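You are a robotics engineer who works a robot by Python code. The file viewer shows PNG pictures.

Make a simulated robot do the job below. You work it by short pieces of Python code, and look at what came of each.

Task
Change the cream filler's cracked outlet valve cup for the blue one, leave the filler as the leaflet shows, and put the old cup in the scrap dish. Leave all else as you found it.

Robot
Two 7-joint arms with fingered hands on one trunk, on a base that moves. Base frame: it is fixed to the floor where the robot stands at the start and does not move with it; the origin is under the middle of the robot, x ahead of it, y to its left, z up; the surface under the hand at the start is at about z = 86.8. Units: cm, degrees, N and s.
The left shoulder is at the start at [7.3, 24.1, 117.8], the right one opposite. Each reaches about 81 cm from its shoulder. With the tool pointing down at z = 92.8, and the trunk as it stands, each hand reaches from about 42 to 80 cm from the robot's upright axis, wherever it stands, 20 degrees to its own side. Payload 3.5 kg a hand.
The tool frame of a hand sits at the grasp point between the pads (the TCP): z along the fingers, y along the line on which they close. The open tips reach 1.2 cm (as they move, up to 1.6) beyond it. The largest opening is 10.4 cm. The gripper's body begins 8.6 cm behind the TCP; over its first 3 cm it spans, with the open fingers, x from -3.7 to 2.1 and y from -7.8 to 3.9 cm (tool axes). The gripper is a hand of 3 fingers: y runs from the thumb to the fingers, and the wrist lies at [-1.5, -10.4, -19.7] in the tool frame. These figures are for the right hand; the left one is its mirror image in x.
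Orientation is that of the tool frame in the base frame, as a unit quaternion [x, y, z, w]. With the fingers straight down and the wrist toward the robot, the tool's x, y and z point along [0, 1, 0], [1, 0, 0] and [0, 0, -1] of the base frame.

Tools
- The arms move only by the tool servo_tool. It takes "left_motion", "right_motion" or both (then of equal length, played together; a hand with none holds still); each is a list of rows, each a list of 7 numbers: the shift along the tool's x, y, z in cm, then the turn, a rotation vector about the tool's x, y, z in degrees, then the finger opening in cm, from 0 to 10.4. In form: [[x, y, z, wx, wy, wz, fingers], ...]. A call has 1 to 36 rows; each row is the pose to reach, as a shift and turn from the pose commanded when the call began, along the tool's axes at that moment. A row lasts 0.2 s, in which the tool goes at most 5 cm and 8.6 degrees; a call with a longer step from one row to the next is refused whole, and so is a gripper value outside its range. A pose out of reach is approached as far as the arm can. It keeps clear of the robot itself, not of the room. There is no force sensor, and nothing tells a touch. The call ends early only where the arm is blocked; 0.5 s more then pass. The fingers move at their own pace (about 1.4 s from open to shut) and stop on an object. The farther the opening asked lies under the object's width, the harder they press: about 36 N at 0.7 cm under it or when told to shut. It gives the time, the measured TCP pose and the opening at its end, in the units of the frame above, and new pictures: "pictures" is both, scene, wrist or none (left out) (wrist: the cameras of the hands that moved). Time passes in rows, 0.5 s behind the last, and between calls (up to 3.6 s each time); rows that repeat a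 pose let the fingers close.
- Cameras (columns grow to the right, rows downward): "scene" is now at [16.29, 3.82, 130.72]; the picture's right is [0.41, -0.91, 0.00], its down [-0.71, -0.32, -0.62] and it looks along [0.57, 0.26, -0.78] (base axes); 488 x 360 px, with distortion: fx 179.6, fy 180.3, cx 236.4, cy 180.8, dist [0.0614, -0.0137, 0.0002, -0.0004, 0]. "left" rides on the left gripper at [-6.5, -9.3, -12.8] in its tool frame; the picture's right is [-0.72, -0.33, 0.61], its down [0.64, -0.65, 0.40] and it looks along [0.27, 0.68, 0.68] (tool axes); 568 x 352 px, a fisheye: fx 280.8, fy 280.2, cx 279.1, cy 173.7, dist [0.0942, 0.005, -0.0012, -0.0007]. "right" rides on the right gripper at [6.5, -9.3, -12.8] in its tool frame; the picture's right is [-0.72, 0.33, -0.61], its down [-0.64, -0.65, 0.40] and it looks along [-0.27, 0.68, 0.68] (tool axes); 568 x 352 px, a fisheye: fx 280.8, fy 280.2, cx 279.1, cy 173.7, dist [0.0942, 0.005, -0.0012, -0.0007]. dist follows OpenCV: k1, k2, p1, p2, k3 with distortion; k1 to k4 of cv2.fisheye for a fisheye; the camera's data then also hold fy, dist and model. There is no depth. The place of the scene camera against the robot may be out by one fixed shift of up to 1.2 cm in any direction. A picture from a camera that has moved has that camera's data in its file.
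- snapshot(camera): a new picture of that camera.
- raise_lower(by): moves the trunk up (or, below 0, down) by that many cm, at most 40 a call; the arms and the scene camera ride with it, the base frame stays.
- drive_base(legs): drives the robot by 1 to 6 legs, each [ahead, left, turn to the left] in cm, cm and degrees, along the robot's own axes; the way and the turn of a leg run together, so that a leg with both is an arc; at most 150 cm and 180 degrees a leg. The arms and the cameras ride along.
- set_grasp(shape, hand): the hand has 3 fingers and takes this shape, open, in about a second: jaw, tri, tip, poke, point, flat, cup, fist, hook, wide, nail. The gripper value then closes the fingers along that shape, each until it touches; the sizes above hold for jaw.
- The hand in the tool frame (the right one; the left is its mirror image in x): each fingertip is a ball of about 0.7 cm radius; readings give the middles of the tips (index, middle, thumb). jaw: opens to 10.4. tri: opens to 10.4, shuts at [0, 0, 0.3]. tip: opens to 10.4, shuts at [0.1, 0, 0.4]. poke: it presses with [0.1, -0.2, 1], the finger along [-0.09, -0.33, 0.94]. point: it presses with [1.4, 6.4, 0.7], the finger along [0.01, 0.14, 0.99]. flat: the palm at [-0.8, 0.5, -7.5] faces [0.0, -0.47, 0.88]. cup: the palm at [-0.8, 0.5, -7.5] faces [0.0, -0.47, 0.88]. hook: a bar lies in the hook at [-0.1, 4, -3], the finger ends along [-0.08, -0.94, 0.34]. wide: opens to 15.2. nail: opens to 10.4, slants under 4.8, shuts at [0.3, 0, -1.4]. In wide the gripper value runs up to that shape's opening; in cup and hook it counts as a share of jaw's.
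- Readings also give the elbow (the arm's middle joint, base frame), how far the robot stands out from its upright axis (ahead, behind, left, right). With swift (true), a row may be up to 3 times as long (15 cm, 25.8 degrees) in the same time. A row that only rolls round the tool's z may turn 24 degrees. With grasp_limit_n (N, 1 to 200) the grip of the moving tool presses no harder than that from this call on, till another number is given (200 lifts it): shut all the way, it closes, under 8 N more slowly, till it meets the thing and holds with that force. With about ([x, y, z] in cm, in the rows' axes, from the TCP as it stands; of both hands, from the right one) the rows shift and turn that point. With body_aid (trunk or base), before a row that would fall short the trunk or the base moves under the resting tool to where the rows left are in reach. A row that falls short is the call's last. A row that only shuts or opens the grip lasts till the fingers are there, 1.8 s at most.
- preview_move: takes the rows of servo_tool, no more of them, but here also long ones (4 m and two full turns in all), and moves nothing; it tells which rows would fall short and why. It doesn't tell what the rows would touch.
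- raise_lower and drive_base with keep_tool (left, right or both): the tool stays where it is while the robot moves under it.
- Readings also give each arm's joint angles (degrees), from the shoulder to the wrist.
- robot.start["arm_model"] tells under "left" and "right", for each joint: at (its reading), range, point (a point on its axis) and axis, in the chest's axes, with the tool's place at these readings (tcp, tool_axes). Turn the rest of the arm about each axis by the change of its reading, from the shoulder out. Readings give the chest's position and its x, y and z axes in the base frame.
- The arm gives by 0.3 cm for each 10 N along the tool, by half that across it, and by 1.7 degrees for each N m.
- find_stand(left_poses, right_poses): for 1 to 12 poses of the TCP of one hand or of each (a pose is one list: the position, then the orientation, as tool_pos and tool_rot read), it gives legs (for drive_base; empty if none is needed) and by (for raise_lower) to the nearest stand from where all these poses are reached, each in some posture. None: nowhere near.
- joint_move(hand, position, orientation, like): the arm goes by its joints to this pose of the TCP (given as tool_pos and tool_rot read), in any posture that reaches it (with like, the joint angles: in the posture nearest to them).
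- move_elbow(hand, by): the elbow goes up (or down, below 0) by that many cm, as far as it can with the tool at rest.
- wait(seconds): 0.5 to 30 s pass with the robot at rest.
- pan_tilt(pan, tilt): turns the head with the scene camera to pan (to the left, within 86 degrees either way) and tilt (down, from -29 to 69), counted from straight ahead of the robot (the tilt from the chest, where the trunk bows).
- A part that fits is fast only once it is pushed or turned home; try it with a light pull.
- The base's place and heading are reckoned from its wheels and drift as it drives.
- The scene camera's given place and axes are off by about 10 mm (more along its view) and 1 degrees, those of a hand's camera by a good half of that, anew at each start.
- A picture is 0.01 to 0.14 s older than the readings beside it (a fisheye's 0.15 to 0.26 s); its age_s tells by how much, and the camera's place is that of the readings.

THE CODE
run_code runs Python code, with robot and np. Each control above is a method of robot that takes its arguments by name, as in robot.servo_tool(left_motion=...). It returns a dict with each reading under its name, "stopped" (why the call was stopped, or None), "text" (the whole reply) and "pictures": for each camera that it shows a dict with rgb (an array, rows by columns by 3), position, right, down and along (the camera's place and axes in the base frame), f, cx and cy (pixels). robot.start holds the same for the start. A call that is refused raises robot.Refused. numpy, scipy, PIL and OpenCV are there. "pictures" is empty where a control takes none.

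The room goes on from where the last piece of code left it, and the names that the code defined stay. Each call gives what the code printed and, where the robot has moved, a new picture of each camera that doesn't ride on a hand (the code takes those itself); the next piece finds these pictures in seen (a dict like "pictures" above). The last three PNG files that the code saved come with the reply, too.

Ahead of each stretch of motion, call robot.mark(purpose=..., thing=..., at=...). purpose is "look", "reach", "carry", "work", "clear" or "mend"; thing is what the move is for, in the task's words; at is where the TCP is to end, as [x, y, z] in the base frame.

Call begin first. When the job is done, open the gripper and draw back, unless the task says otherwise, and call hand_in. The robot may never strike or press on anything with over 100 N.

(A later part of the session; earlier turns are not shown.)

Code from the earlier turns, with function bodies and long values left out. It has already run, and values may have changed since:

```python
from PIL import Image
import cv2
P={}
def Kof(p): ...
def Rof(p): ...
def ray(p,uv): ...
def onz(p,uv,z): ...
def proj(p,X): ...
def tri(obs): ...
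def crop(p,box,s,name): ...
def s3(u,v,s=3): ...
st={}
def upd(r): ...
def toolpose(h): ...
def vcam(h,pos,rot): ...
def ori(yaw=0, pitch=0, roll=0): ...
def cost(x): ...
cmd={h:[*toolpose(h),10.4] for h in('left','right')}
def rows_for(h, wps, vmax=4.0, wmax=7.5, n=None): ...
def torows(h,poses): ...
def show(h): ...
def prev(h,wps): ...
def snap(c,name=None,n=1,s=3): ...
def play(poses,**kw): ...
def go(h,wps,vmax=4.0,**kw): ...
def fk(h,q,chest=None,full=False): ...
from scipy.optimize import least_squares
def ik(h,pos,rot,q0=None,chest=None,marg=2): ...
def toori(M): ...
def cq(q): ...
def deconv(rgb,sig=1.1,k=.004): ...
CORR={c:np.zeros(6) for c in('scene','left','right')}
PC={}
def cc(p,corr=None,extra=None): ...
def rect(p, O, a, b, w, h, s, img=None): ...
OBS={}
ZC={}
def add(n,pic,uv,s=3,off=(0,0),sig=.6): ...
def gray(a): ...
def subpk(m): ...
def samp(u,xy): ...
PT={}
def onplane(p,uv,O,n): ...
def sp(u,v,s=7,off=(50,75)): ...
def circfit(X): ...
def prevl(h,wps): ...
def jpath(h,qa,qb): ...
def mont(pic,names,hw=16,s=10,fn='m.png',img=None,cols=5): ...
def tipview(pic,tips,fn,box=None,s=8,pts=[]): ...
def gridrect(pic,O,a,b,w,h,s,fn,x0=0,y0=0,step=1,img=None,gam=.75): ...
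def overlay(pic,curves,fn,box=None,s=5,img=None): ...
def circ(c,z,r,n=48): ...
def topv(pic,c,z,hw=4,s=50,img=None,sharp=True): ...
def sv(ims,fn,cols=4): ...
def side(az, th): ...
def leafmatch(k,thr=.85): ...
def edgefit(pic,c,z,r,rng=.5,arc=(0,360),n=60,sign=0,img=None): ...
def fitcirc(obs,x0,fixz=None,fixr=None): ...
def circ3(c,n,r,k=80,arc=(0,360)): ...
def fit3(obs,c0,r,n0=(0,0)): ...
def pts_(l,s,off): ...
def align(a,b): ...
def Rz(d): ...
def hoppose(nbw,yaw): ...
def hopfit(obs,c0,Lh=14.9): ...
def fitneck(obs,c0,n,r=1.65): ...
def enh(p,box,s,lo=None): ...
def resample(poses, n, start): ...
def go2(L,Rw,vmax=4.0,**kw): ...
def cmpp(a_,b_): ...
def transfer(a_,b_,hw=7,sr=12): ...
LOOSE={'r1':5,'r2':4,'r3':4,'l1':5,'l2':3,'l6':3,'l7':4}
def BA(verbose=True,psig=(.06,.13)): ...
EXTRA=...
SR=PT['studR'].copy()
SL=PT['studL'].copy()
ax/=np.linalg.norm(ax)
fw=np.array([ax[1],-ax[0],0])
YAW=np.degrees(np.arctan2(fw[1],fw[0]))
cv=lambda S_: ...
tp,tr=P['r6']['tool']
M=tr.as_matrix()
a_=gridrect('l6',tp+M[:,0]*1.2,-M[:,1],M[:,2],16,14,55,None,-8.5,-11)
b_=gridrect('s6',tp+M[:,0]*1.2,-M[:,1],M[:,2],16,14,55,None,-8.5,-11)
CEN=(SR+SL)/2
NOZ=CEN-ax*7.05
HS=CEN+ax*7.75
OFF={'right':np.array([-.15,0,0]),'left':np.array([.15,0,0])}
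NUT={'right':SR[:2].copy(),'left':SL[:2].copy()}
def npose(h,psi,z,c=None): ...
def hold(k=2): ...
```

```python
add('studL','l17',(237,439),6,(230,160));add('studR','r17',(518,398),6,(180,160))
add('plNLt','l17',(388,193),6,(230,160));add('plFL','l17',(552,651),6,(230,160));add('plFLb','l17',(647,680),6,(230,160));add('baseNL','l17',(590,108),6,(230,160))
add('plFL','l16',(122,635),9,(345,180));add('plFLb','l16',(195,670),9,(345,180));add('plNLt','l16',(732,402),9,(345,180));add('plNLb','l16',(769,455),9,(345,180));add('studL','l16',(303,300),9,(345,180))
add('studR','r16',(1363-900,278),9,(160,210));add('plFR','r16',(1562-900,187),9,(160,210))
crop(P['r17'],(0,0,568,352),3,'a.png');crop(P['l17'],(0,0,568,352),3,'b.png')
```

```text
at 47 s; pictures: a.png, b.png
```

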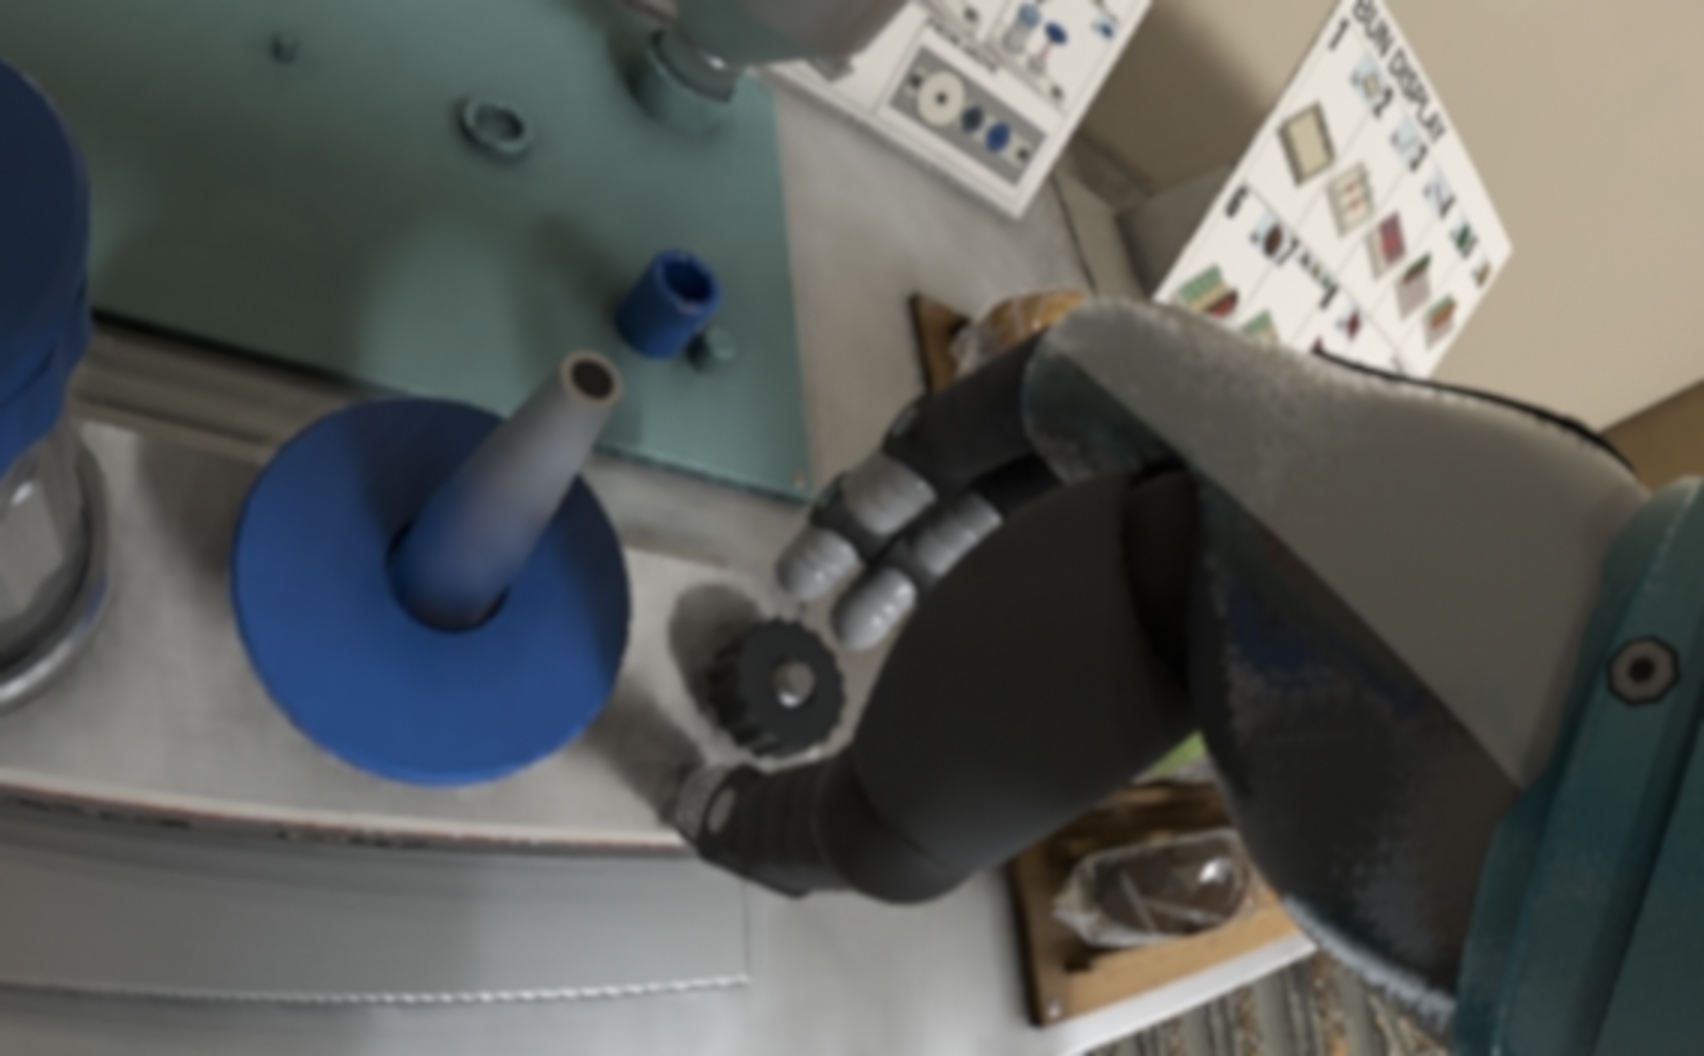

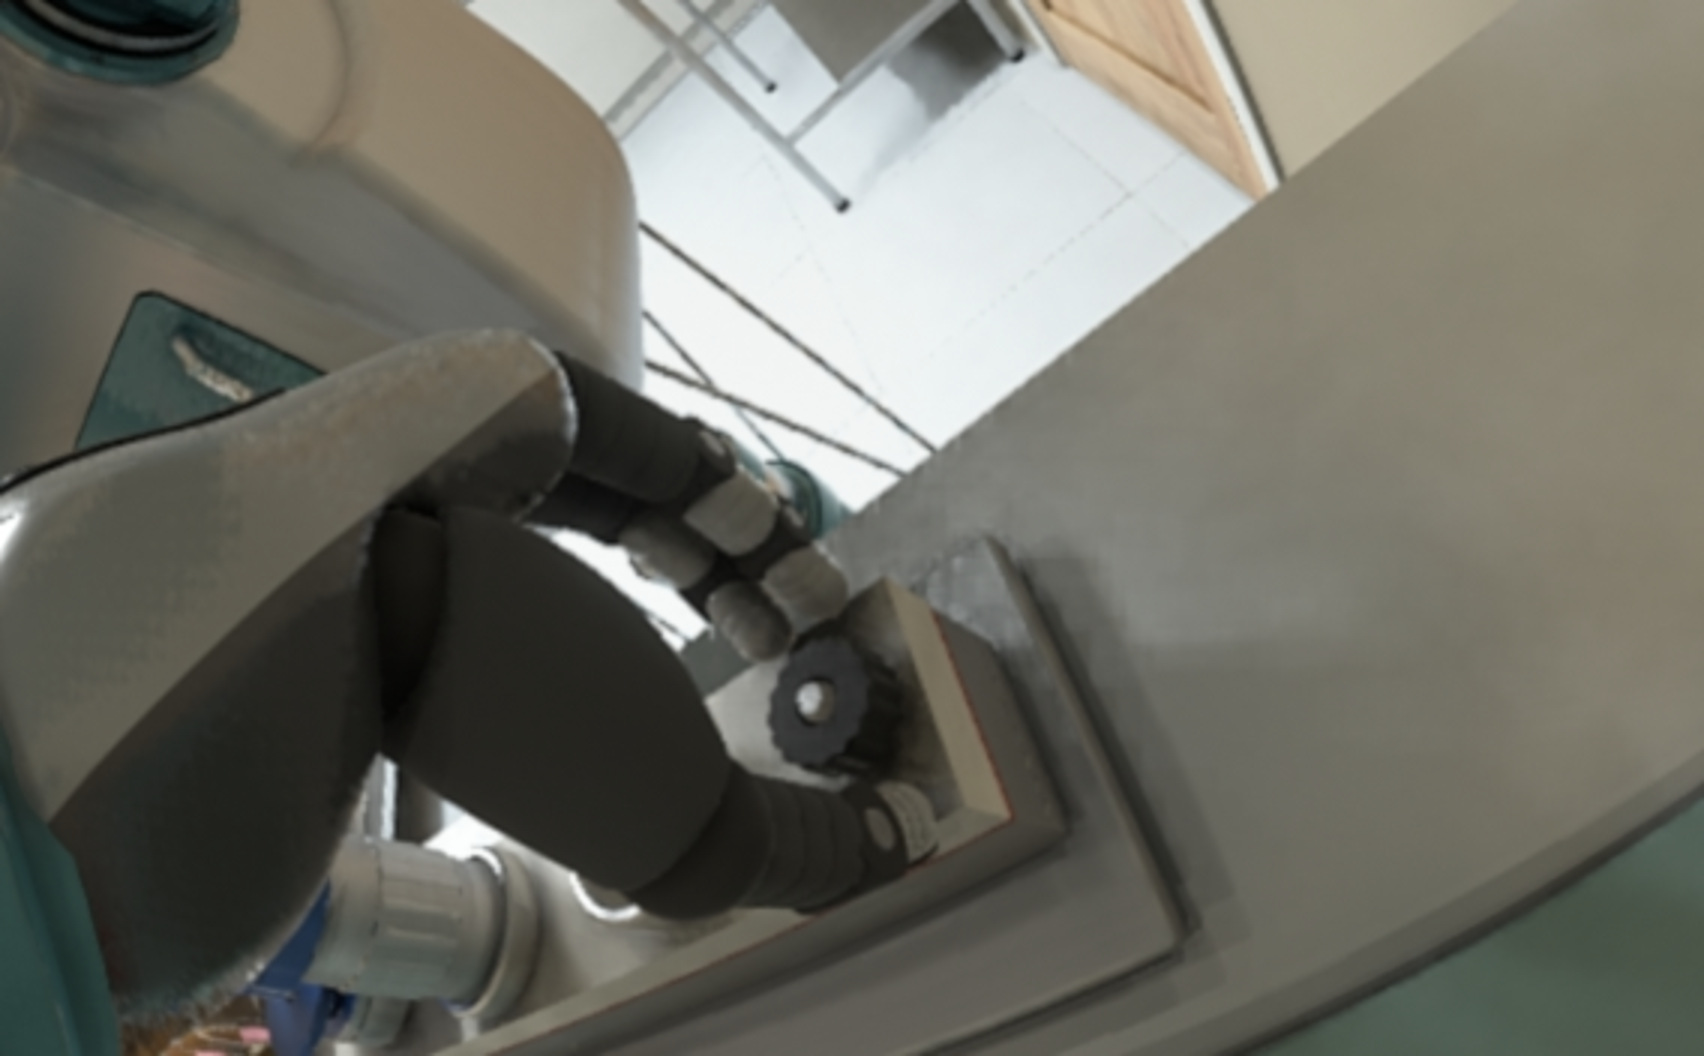

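```python
for n_,uv in dict(baseNR=(749,980),matstudNR=(800,479),cuptop=(686,281),smallring=(499,124),pinR=(286,45),noztip=(592,378),leafBRc=(1018,219),pegR=(718,343)).items(): add(n_,'r17',uv)
add('baseFL','l17',(1184,941));add('baseFL','l16',proj(cc('l16'),[41.3,39.8,87.33]),s=0);OBS['baseFL'].pop('l16')
leafmatch('r17')
BA()
SR=PT['studR'].copy();SL=PT['studL'].copy()
cv=lambda S_:[circ(S_,S_[2],.35,20),circ(S_,S_[2]-.3,1.35,40),circ(S_,S_[2]-1.4,1.35,40)]
Image.fromarray(np.hstack([overlay('l17',cv(SL),None,(230,160,380,310),6),overlay('r17',cv(SR),None,(180,160,330,310),6)])).save('a.png')
for h,k,S_ in(('left','l17',SL),('right','r17',SR)):
    tp,tr=P[k]['tool'];X=onz(cc(k,extra=np.zeros(6)),OBS['stud'+h[0].upper()][k][:2],S_[2]);print(h,X,'in tool',tr.inv().apply(X-tp))
```

```text
r17 2 leaflet matches
cost 87.03561179947755 794
{'scene': array([-0.09,  1.41,  0.5 , -0.22,  0.08, -0.13]), 'left': array([ 0.46, -0.22, -0.02,  0.14, -0.09,  0.54]), 'right': array([ 0.68,  0.21,  0.23, -0.03,  0.41, -0.01])} [0.19 0.2  0.19 0.19 0.18 0.14 0.08 0.09 0.12 0.16 0.15 0.16 0.09 0.1  0.12 0.15 0.13 0.13]
l0 rms 0.23 [-0.01  0.01  0.01  0.    0.02  0.05] []
l1 rms 0.25 [ 0.18 -0.02  0.17 -0.66 -0.54  1.07] []
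l16 rms 0.68 [-0.   -0.01 -0.02  0.07 -0.01 -0.01] [('matstudNR', [-0.4, -1.6]), ('cuptop', [-1.6, 1.6])]
l17 rms 0.25 [ 0.01 -0.02  0.02  0.02 -0.02  0.01] []
l2 rms 0.14 [-0.02  0.03 -0.05 -0.2   0.06 -0.03] []
l6 rms 0.25 [ 0.09  0.16 -0.06 -0.26  0.09 -0.24] []
l7 rms 0.25 [ 0.12 -0.05  0.01 -0.16  0.09 -0.2 ] []
r0 rms 0.31 [ 0.01  0.02 -0.01 -0.04  0.06 -0.07] []
r1 rms 0.25 [-0.12 -0.02 -0.01 -0.24  0.13 -0.17] []
r16 rms 0.29 [ 0.06  0.07 -0.05  0.    0.08 -0.03] []
r17 rms 0.34 [-0.07 -0.09  0.02  0.13 -0.18  0.06] []
r2 rms 0.22 [ 0.03  0.09 -0.26 -0.09  0.24 -0.79] []
r3 rms 0.47 [-0.04  0.03  0.08 -0.04  0.34  0.08] []
r6 rms 0.32 [ 0.02 -0.01  0.06 -0.09  0.03  0.09] []
s0 rms 0.06 [ 0.   -0.    0.01 -0.    0.   -0.  ] []
s1 rms 0.21 [-0.    0.01 -0.    0.01 -0.01  0.01] []
s15 rms 0.05 [-0.   -0.    0.   -0.    0.01 -0.03] []
s6 rms 0.10 [-0.    0.   -0.   -0.01 -0.    0.01] []
matstudFR [75.54  9.55 86.71] [0.15 0.12 0.17]
matstudNR [53.6   4.21 86.71] [0.11 0.09 0.17]
bigring [69.64 13.58 88.67] [0.14 0.1  0.19]
smallring [61.19 18.69 87.24] [0.12 0.09 0.17]
cuptop [56.27 11.02 89.63] [0.1  0.08 0.15]
pegR [56.36  8.71 87.74] [0.14 0.09 0.19]
pinR [59.51 26.05 87.15] [0.14 0.1  0.18]
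studR [42.47  7.93 94.14] [0.07 0.08 0.13]
plFR [45.59  7.03 92.57] [0.09 0.08 0.18]
baseNR [37.33  4.04 87.45] [0.08 0.09 0.14]
baseNL [29.69 37.   87.47] [0.07 0.06 0.14]
matNR [53.    3.44 86.75] [0.14 0.1  0.2 ]
matFR [76.35  8.96 86.75] [0.17 0.13 0.21]
lidknob [ 37.63  29.59 108.98] [0.16 0.15 0.17]
sockL [44.94 52.49 87.8 ] [0.43 0.46 0.59]
pegL [47.41 41.64 87.11] [0.11 0.1  0.18]
pinL [48.68 35.71 87.45] [0.09 0.07 0.16]
noztip [ 40.89  14.99 100.98] [0.06 0.07 0.13]
baseFR [49.18  6.74 86.55] [0.22 0.13 0.59]
peg3 [50.31 29.36 87.78] [0.09 0.08 0.16]
plFL [38.55 37.94 92.48] [0.06 0.07 0.16]
studL [36.1  35.65 94.12] [0.06 0.05 0.12]
plNLt [32.98 36.67 92.46] [0.07 0.07 0.15]
plNLb [33.01 36.66 90.62] [0.08 0.06 0.17]
plNRb [40.12  5.79 90.62] [0.08 0.08 0.17]
plFLb [38.6  37.95 90.6 ] [0.06 0.07 0.18]
left [36.14 35.62 94.12] in tool [ 0.21 -0.03 -0.35]
right [42.37  7.77 94.14] in tool [-0.39 -0.15 -0.32]
at 47 s; pictures: a.png
```

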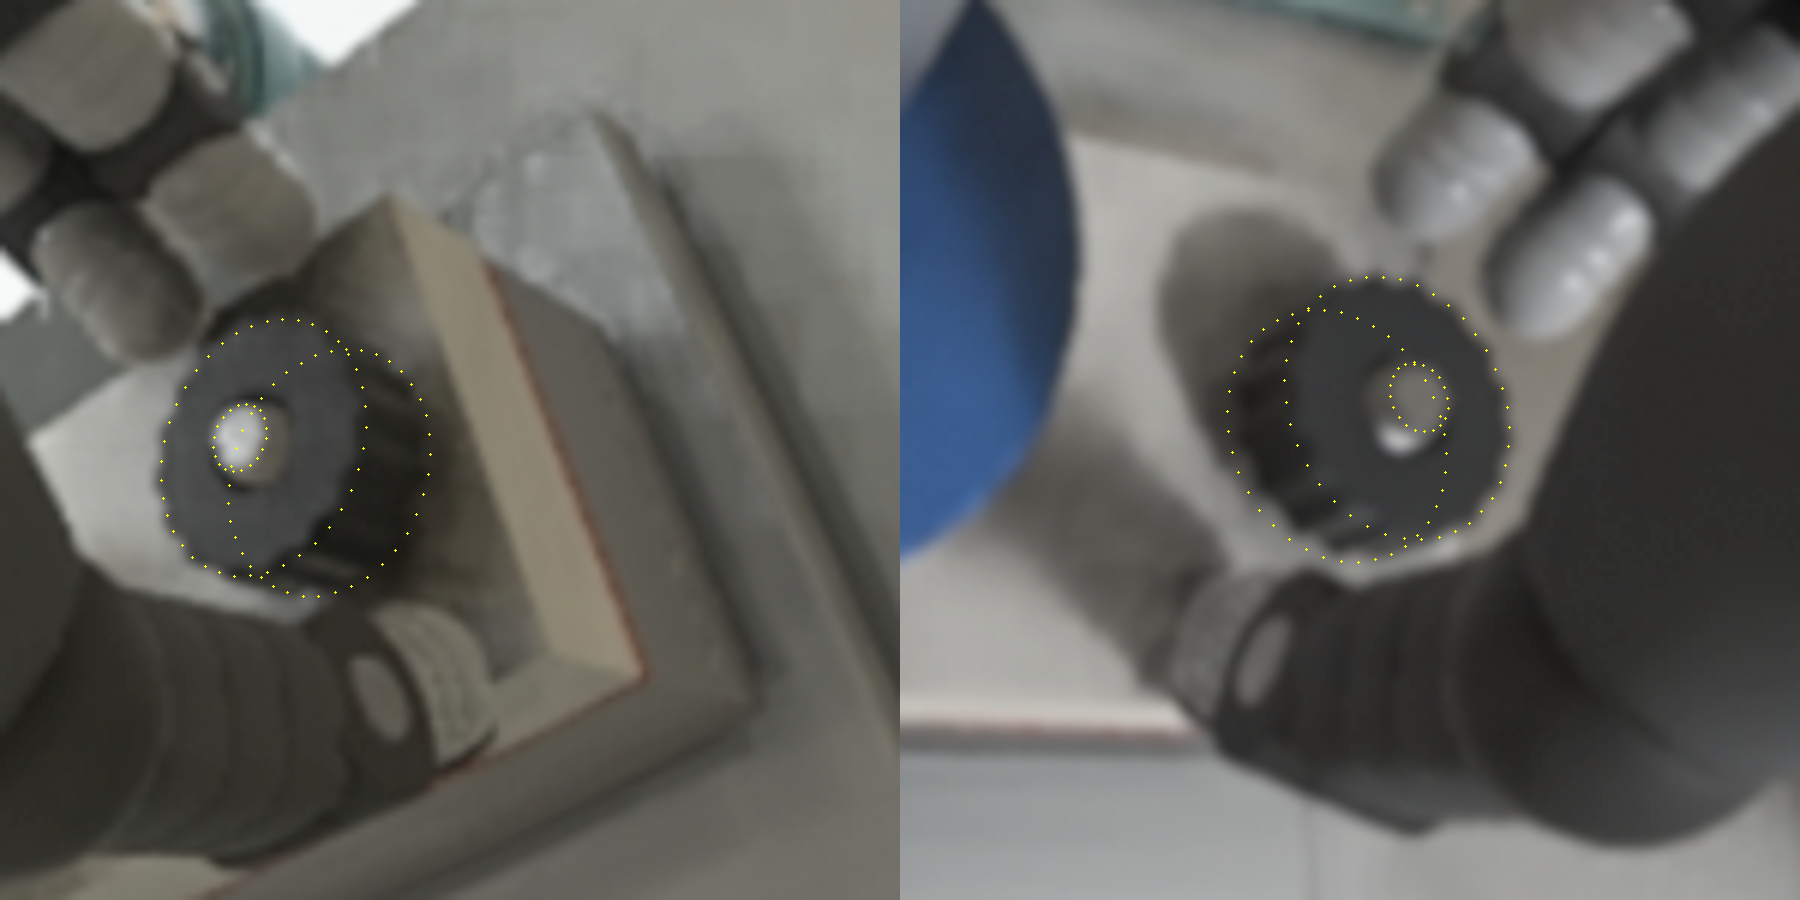

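```python
NUT={'right':np.array([42.44,7.88]),'left':np.array([36.1,35.65])}
ZN={'left':93.7,'right':93.7};PSI={'left':-160,'right':-18}
robot.mark(purpose='work',thing='the two thumb nuts: unscrew',at=[36.1,35.65,93.7])
play({h:[(*npose(h,PSI[h],ZN[h]),4.2),(*npose(h,PSI[h],ZN[h]),1.5)] for h in NUT},grasp_limit_n=30)
print(st['left_fingertips'],st['right_fingertips'])
snap('left','l18',n=4,s=0);snap('right','r18',n=8,s=0)
def turnrows(h,a,b,z0,z1,n,g): return [(*npose(h,a+(b-a)*i/n,z0+(z1-z0)*i/n),g) for i in range(1,n+1)]
try:
    play({'left':turnrows('left',-160,-15,93.7,93.8,13,1.5)+[(*npose('left',-15,93.8),1.5)],'right':turnrows('right',-18,64,93.7,93.76,13,1.5)+[(*npose('right',64,93.76),1.5)]})
    PSI={'left':-15,'right':64};ZN={'left':93.8,'right':93.76}
except robot.Refused as ex: print('refused',ex)
print(st['left_fingertips'],st['right_fingertips'])
snap('left','l19',n=4,s=0);snap('right','r19',n=8,s=0)
def nutpics(ls,rs,fn='a.png',s=6):
    rows=[]
    if ls: rows.append(np.hstack([overlay(k,[],None,(240,185,340,285),s) for k in ls]))
    if rs: rows.append(np.hstack([overlay(k,[],None,(210,180,310,280),s,img=deconv(P[k]['rgb'],1,.008)) for k in rs]))
    Image.fromarray(np.vstack(rows)).save(fn)
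nutpics(['l17','l18','l19'],['r17','r18','r19'])
```

```text
right pos [42.69  8.21 93.87] err [0.2  0.19 0.17] rerr [0.25 0.04 0.02] open 1.55 J [95.3, -6.7, -94.4, 99.0, 54.6, -106.5, 120.2]
left pos [36.09 35.94 93.92] err [0.04 0.15 0.22] rerr [-0.13 -0.19 -0.05] open 2.18 J [78.3, 66.4, -71.0, 100.3, 113.3, -112.7, -120.8]
[[-0.61, 1.49, 0.27], [1.13, 1.7, 0.36], [-0.17, -1.54, 0.16]] [[0.66, 1.44, 0.43], [-1.1, 1.42, 0.36], [0.09, -1.48, 0.34]]
left pos [36.14 35.52 93.85] err [0.08 0.01 0.05] rerr [ 0.16 -0.02 -0.11] open 1.49 J [68.7, 105.3, -73.4, 141.2, 64.8, -43.1, 33.2]
right pos [42.65  8.17 93.91] err [0.34 0.22 0.15] rerr [ 0.4  -0.33 -0.02] open 1.38 J [100.7, 16.2, -99.0, 108.4, 66.8, -49.6, 37.7]
[[-0.62, 1.35, 0.36], [1.16, 1.68, 0.29], [0.21, -1.71, 0.29]] [[0.6, 1.44, 0.5], [-1.19, 1.26, 0.57], [0.12, -1.64, 0.3]]
at 51 s; pictures: scene, a.png
```

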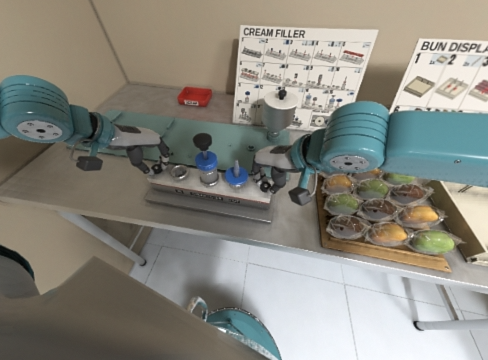

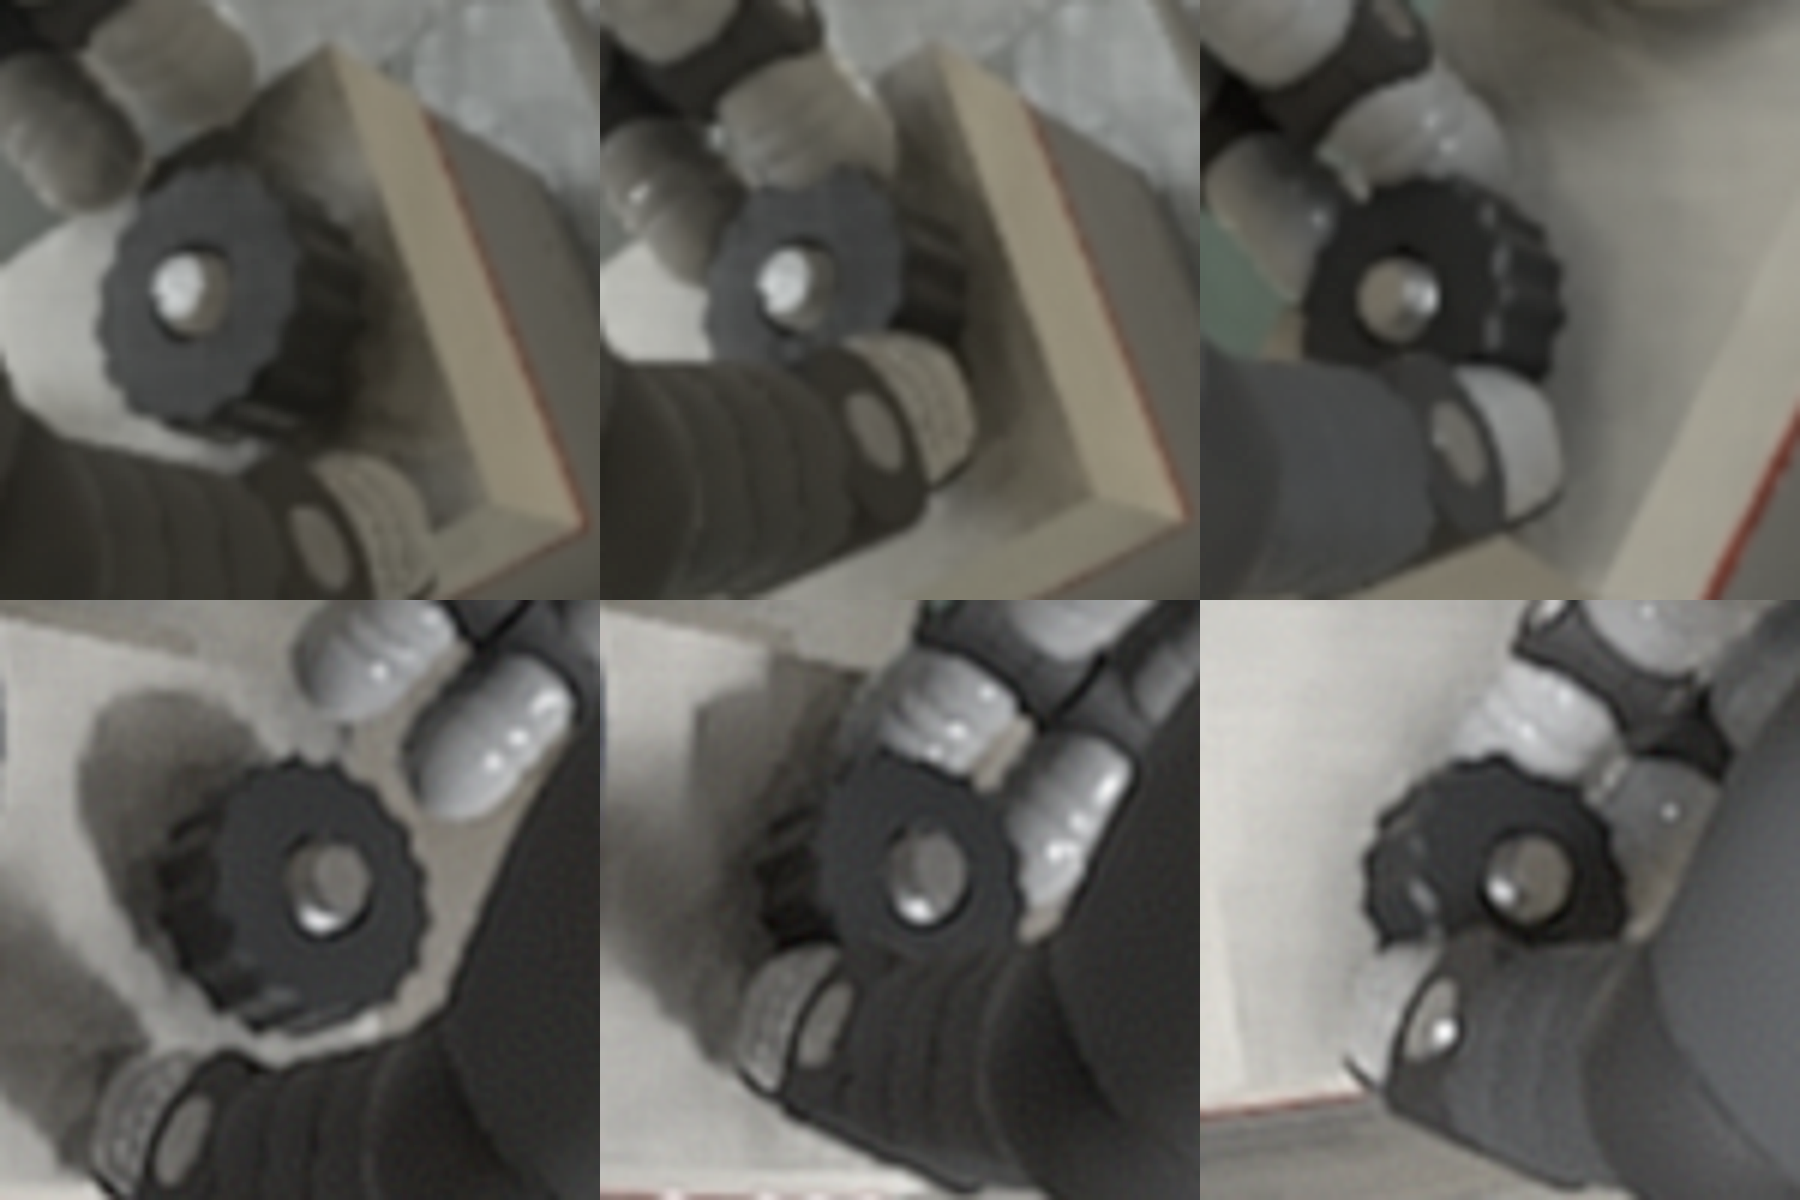

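```python
RNG={'left':(-160,-15),'right':(-18,64)}
def openrow(g=3.7): return {h:[(cmd[h][0],cmd[h][1],g)] for h in NUT}
def cat(*ds): return {h:sum([d[h] for d in ds],[]) for h in ds[0]}
back={h:turnrows(h,PSI[h],RNG[h][0],ZN[h],93.7,8,3.7) for h in NUT}
play(cat(openrow(),back,{h:[back[h][-1]]*2 for h in NUT}))
PSI={h:RNG[h][0] for h in NUT};ZN={h:93.7 for h in NUT}
snap('left','l20',n=6,s=0);snap('right','r20',n=12,s=0)
a_=np.hstack([overlay(k,[],None,(245,200,315,270),12) for k in('l17','l20')]);b_=np.hstack([overlay(k,[],None,(212,195,282,265),12,img=deconv(P[k]['rgb'],1,.005)) for k in('r17','r20')])
Image.fromarray(np.vstack([a_,b_])).save('a.png')
```

```text
right pos [42.58  7.98 93.82] err [ 0.09 -0.04  0.12] rerr [-0.16  0.03 -0.39] open 3.74 J [95.8, -7.0, -94.5, 98.8, 55.2, -107.0, 120.5]
left pos [36.06 35.66 93.85] err [ 0.01 -0.13  0.15] rerr [-0.19  0.13 -0.05] open 3.8 J [75.8, 65.8, -67.5, 100.3, 112.9, -114.1, -119.9]
at 55 s; pictures: scene, a.png
```

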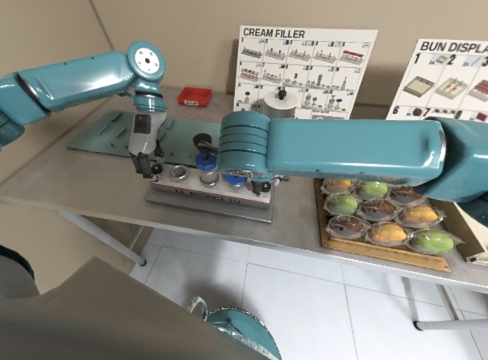

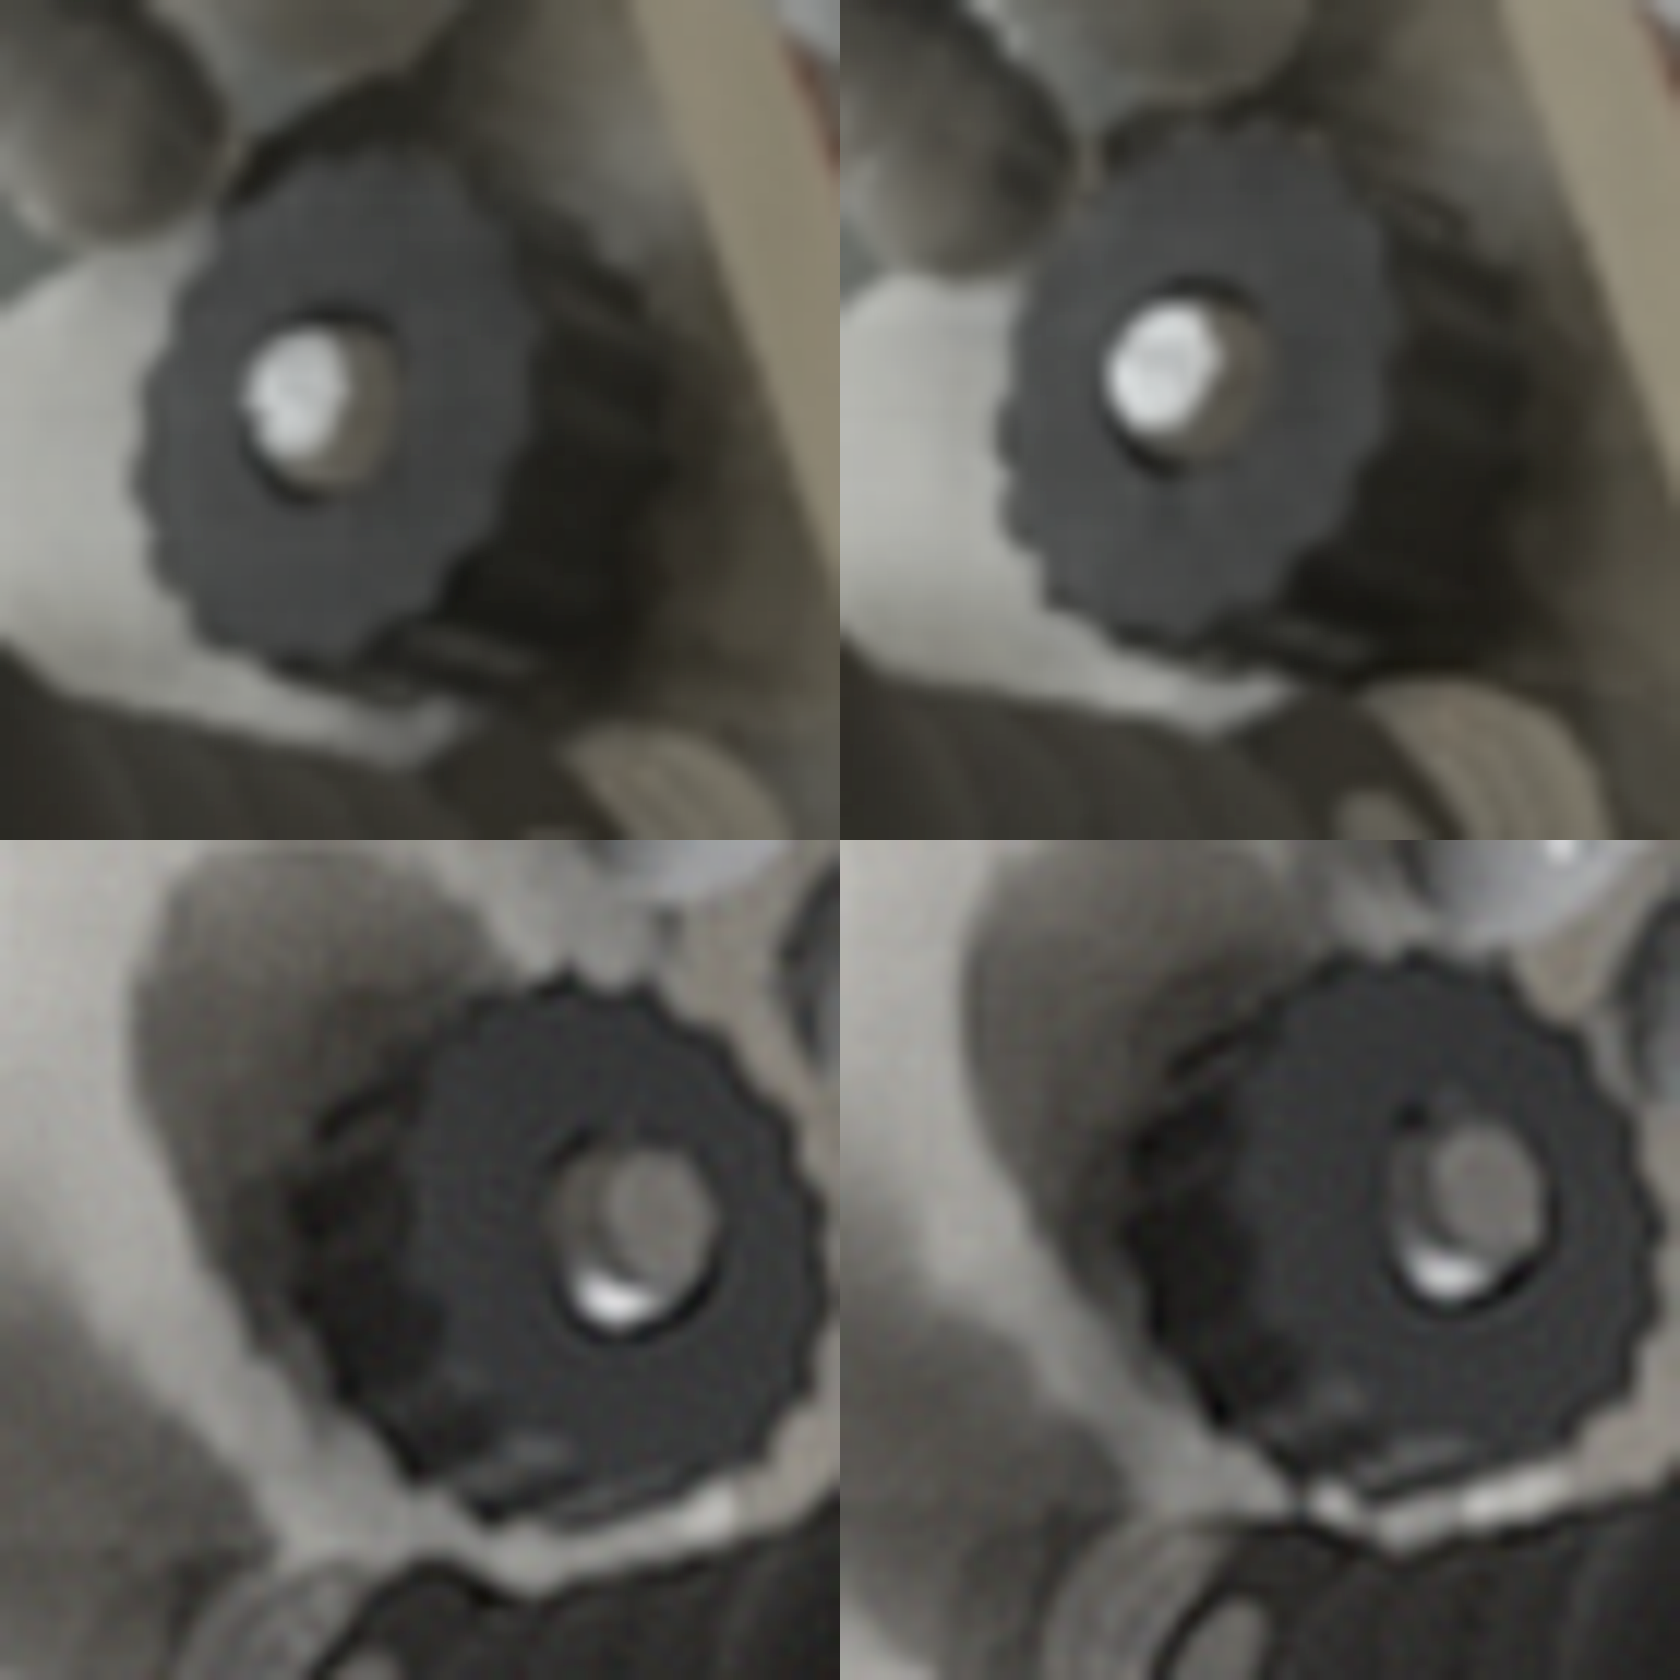

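```python
ZN={h:93.55 for h in NUT}
play({h:[(*npose(h,PSI[h],ZN[h]),3.7),(*npose(h,PSI[h],ZN[h]),0)] for h in NUT},grasp_limit_n=36)
print(st['left_fingertips'],st['right_fingertips'])
snap('left','l21',n=4,s=0);snap('right','r21',n=8,s=0)
nutpics(['l18','l21'],['r18','r21'],s=8)
```

```text
right pos [42.59  7.98 93.84] err [ 0.1  -0.04  0.29] rerr [-0.09 -0.07 -0.39] open 2.59 J [95.7, -6.9, -94.4, 98.8, 55.1, -107.0, 120.5]
left pos [36.1  35.75 93.64] err [ 0.05 -0.04  0.09] rerr [-0.19  0.13  0.04] open 3.41 J [75.7, 65.8, -67.5, 100.5, 112.8, -114.0, -119.8]
[[-0.56, 2.47, 0.42], [1.1, 1.91, 0.34], [0.02, -2.69, 0.32]] [[0.5, 2.02, 0.4], [-1.1, 1.87, 0.4], [0.0, -2.38, 0.31]]
at 56 s; pictures: scene, a.png
```

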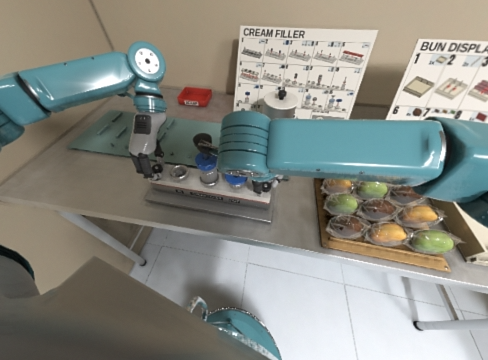

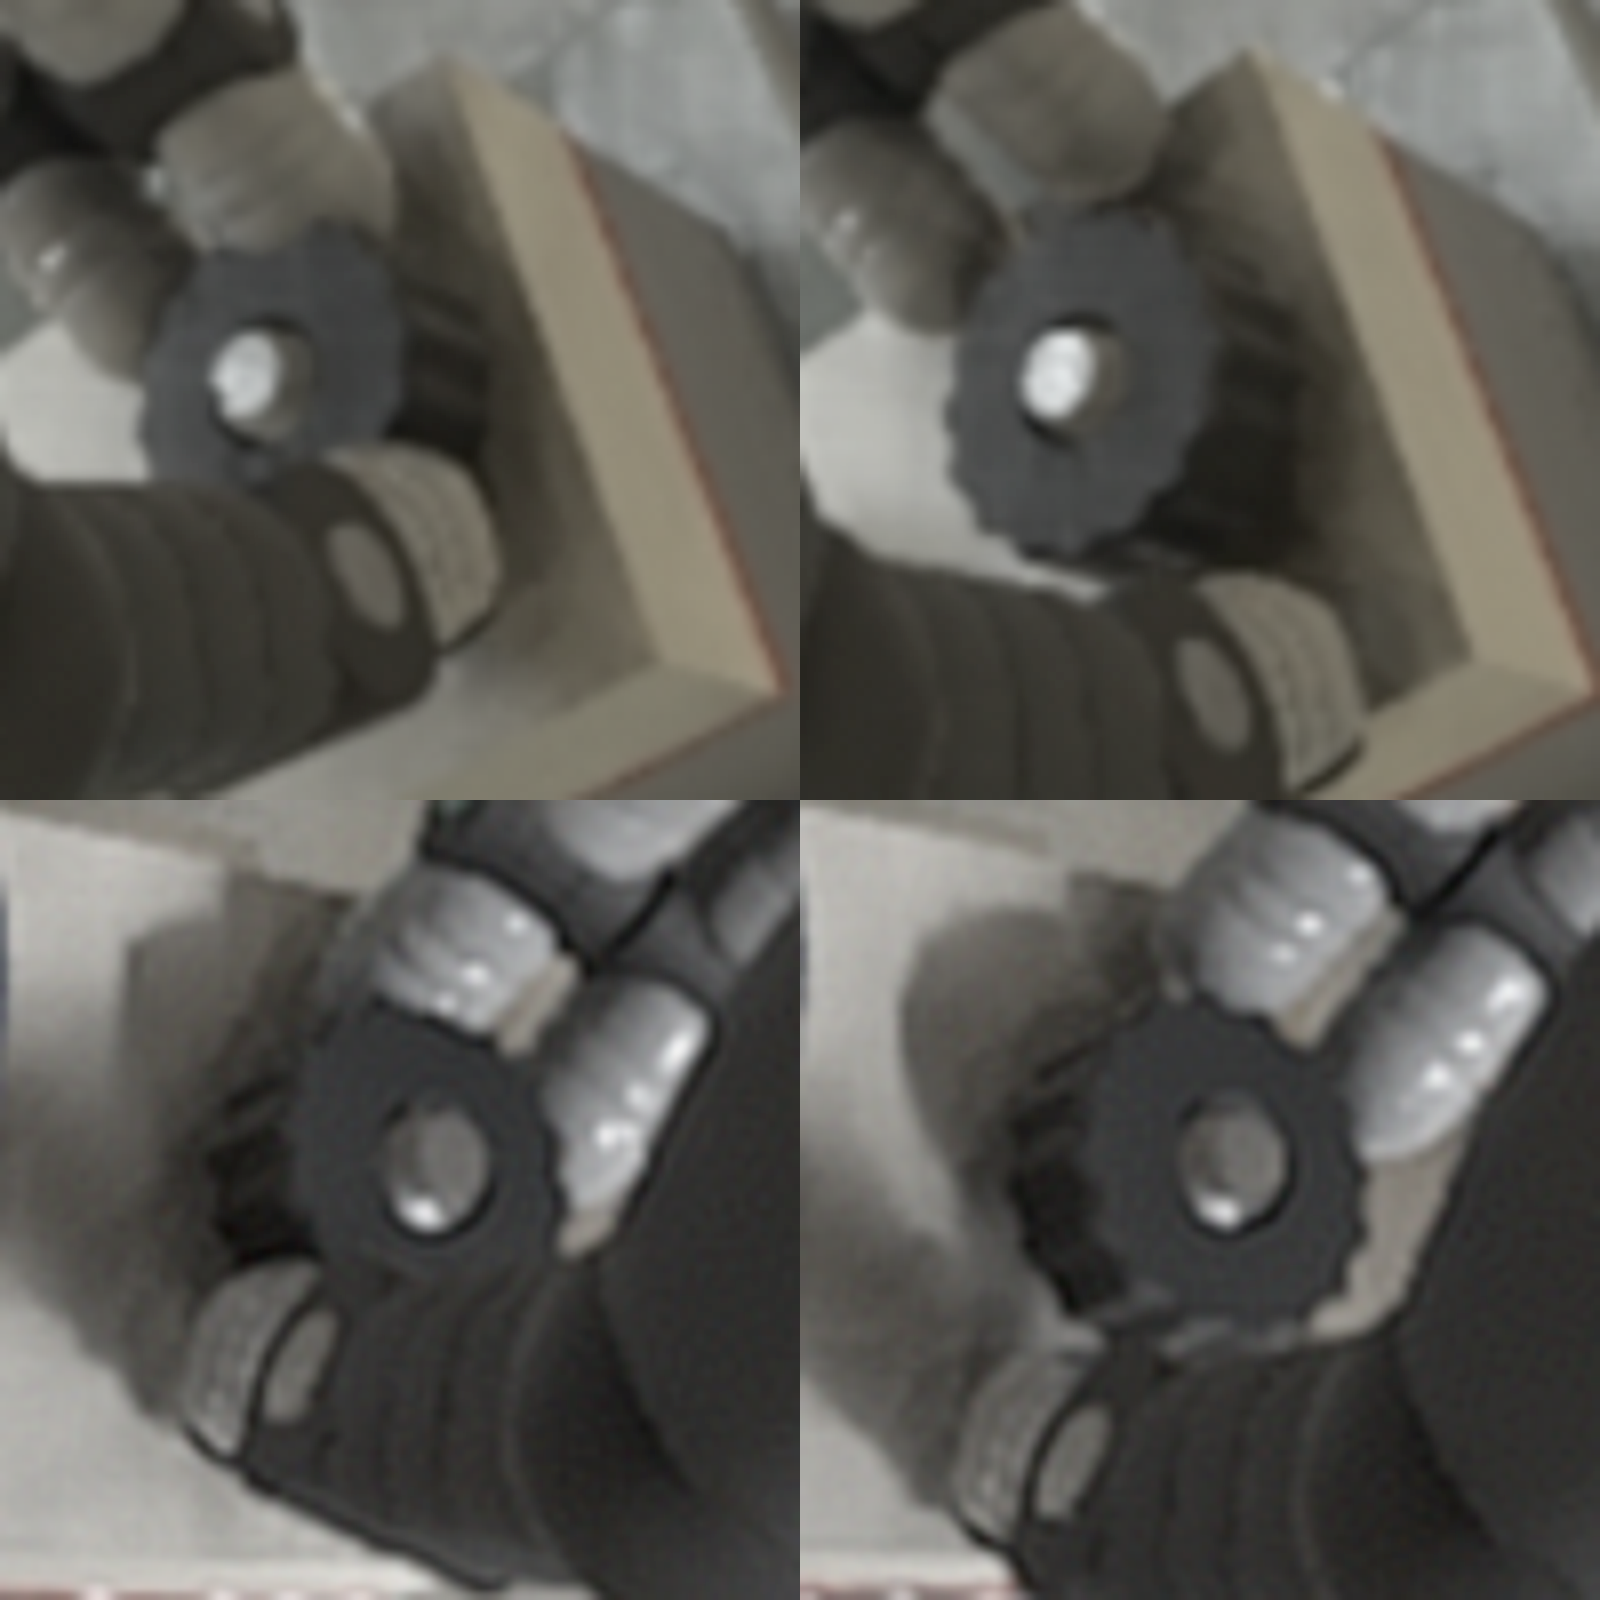

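```python
ZN={h:93.98 for h in NUT}
play({h:[(*npose(h,PSI[h],ZN[h]),3.3),(*npose(h,PSI[h],ZN[h]),3.3),(*npose(h,PSI[h],ZN[h]),0)] for h in NUT},grasp_limit_n=36)
print(st['left_fingertips'],st['right_fingertips'])
snap('left','l22',n=4,s=0);snap('right','r22',n=8,s=0)
nutpics(['l18','l22'],['r18','r22'],s=8)
```

```text
right pos [42.44  7.92 93.98] err [-0.05 -0.1   0.  ] rerr [-0.09 -0.07  0.02] open 2.31 J [95.9, -6.8, -94.3, 99.3, 55.2, -106.9, 120.3]
left pos [36.24 35.7  93.89] err [ 0.19 -0.09 -0.09] rerr [-0.09  0.07  0.04] open 1.94 J [78.1, 66.1, -70.2, 100.3, 113.5, -113.3, -120.1]
[[-0.8, 1.58, 0.35], [1.1, 1.44, 0.26], [0.21, -1.81, 0.1]] [[0.54, 1.73, 0.35], [-1.15, 1.45, 0.34], [0.04, -1.86, 0.21]]
at 58 s; pictures: scene, a.png
```

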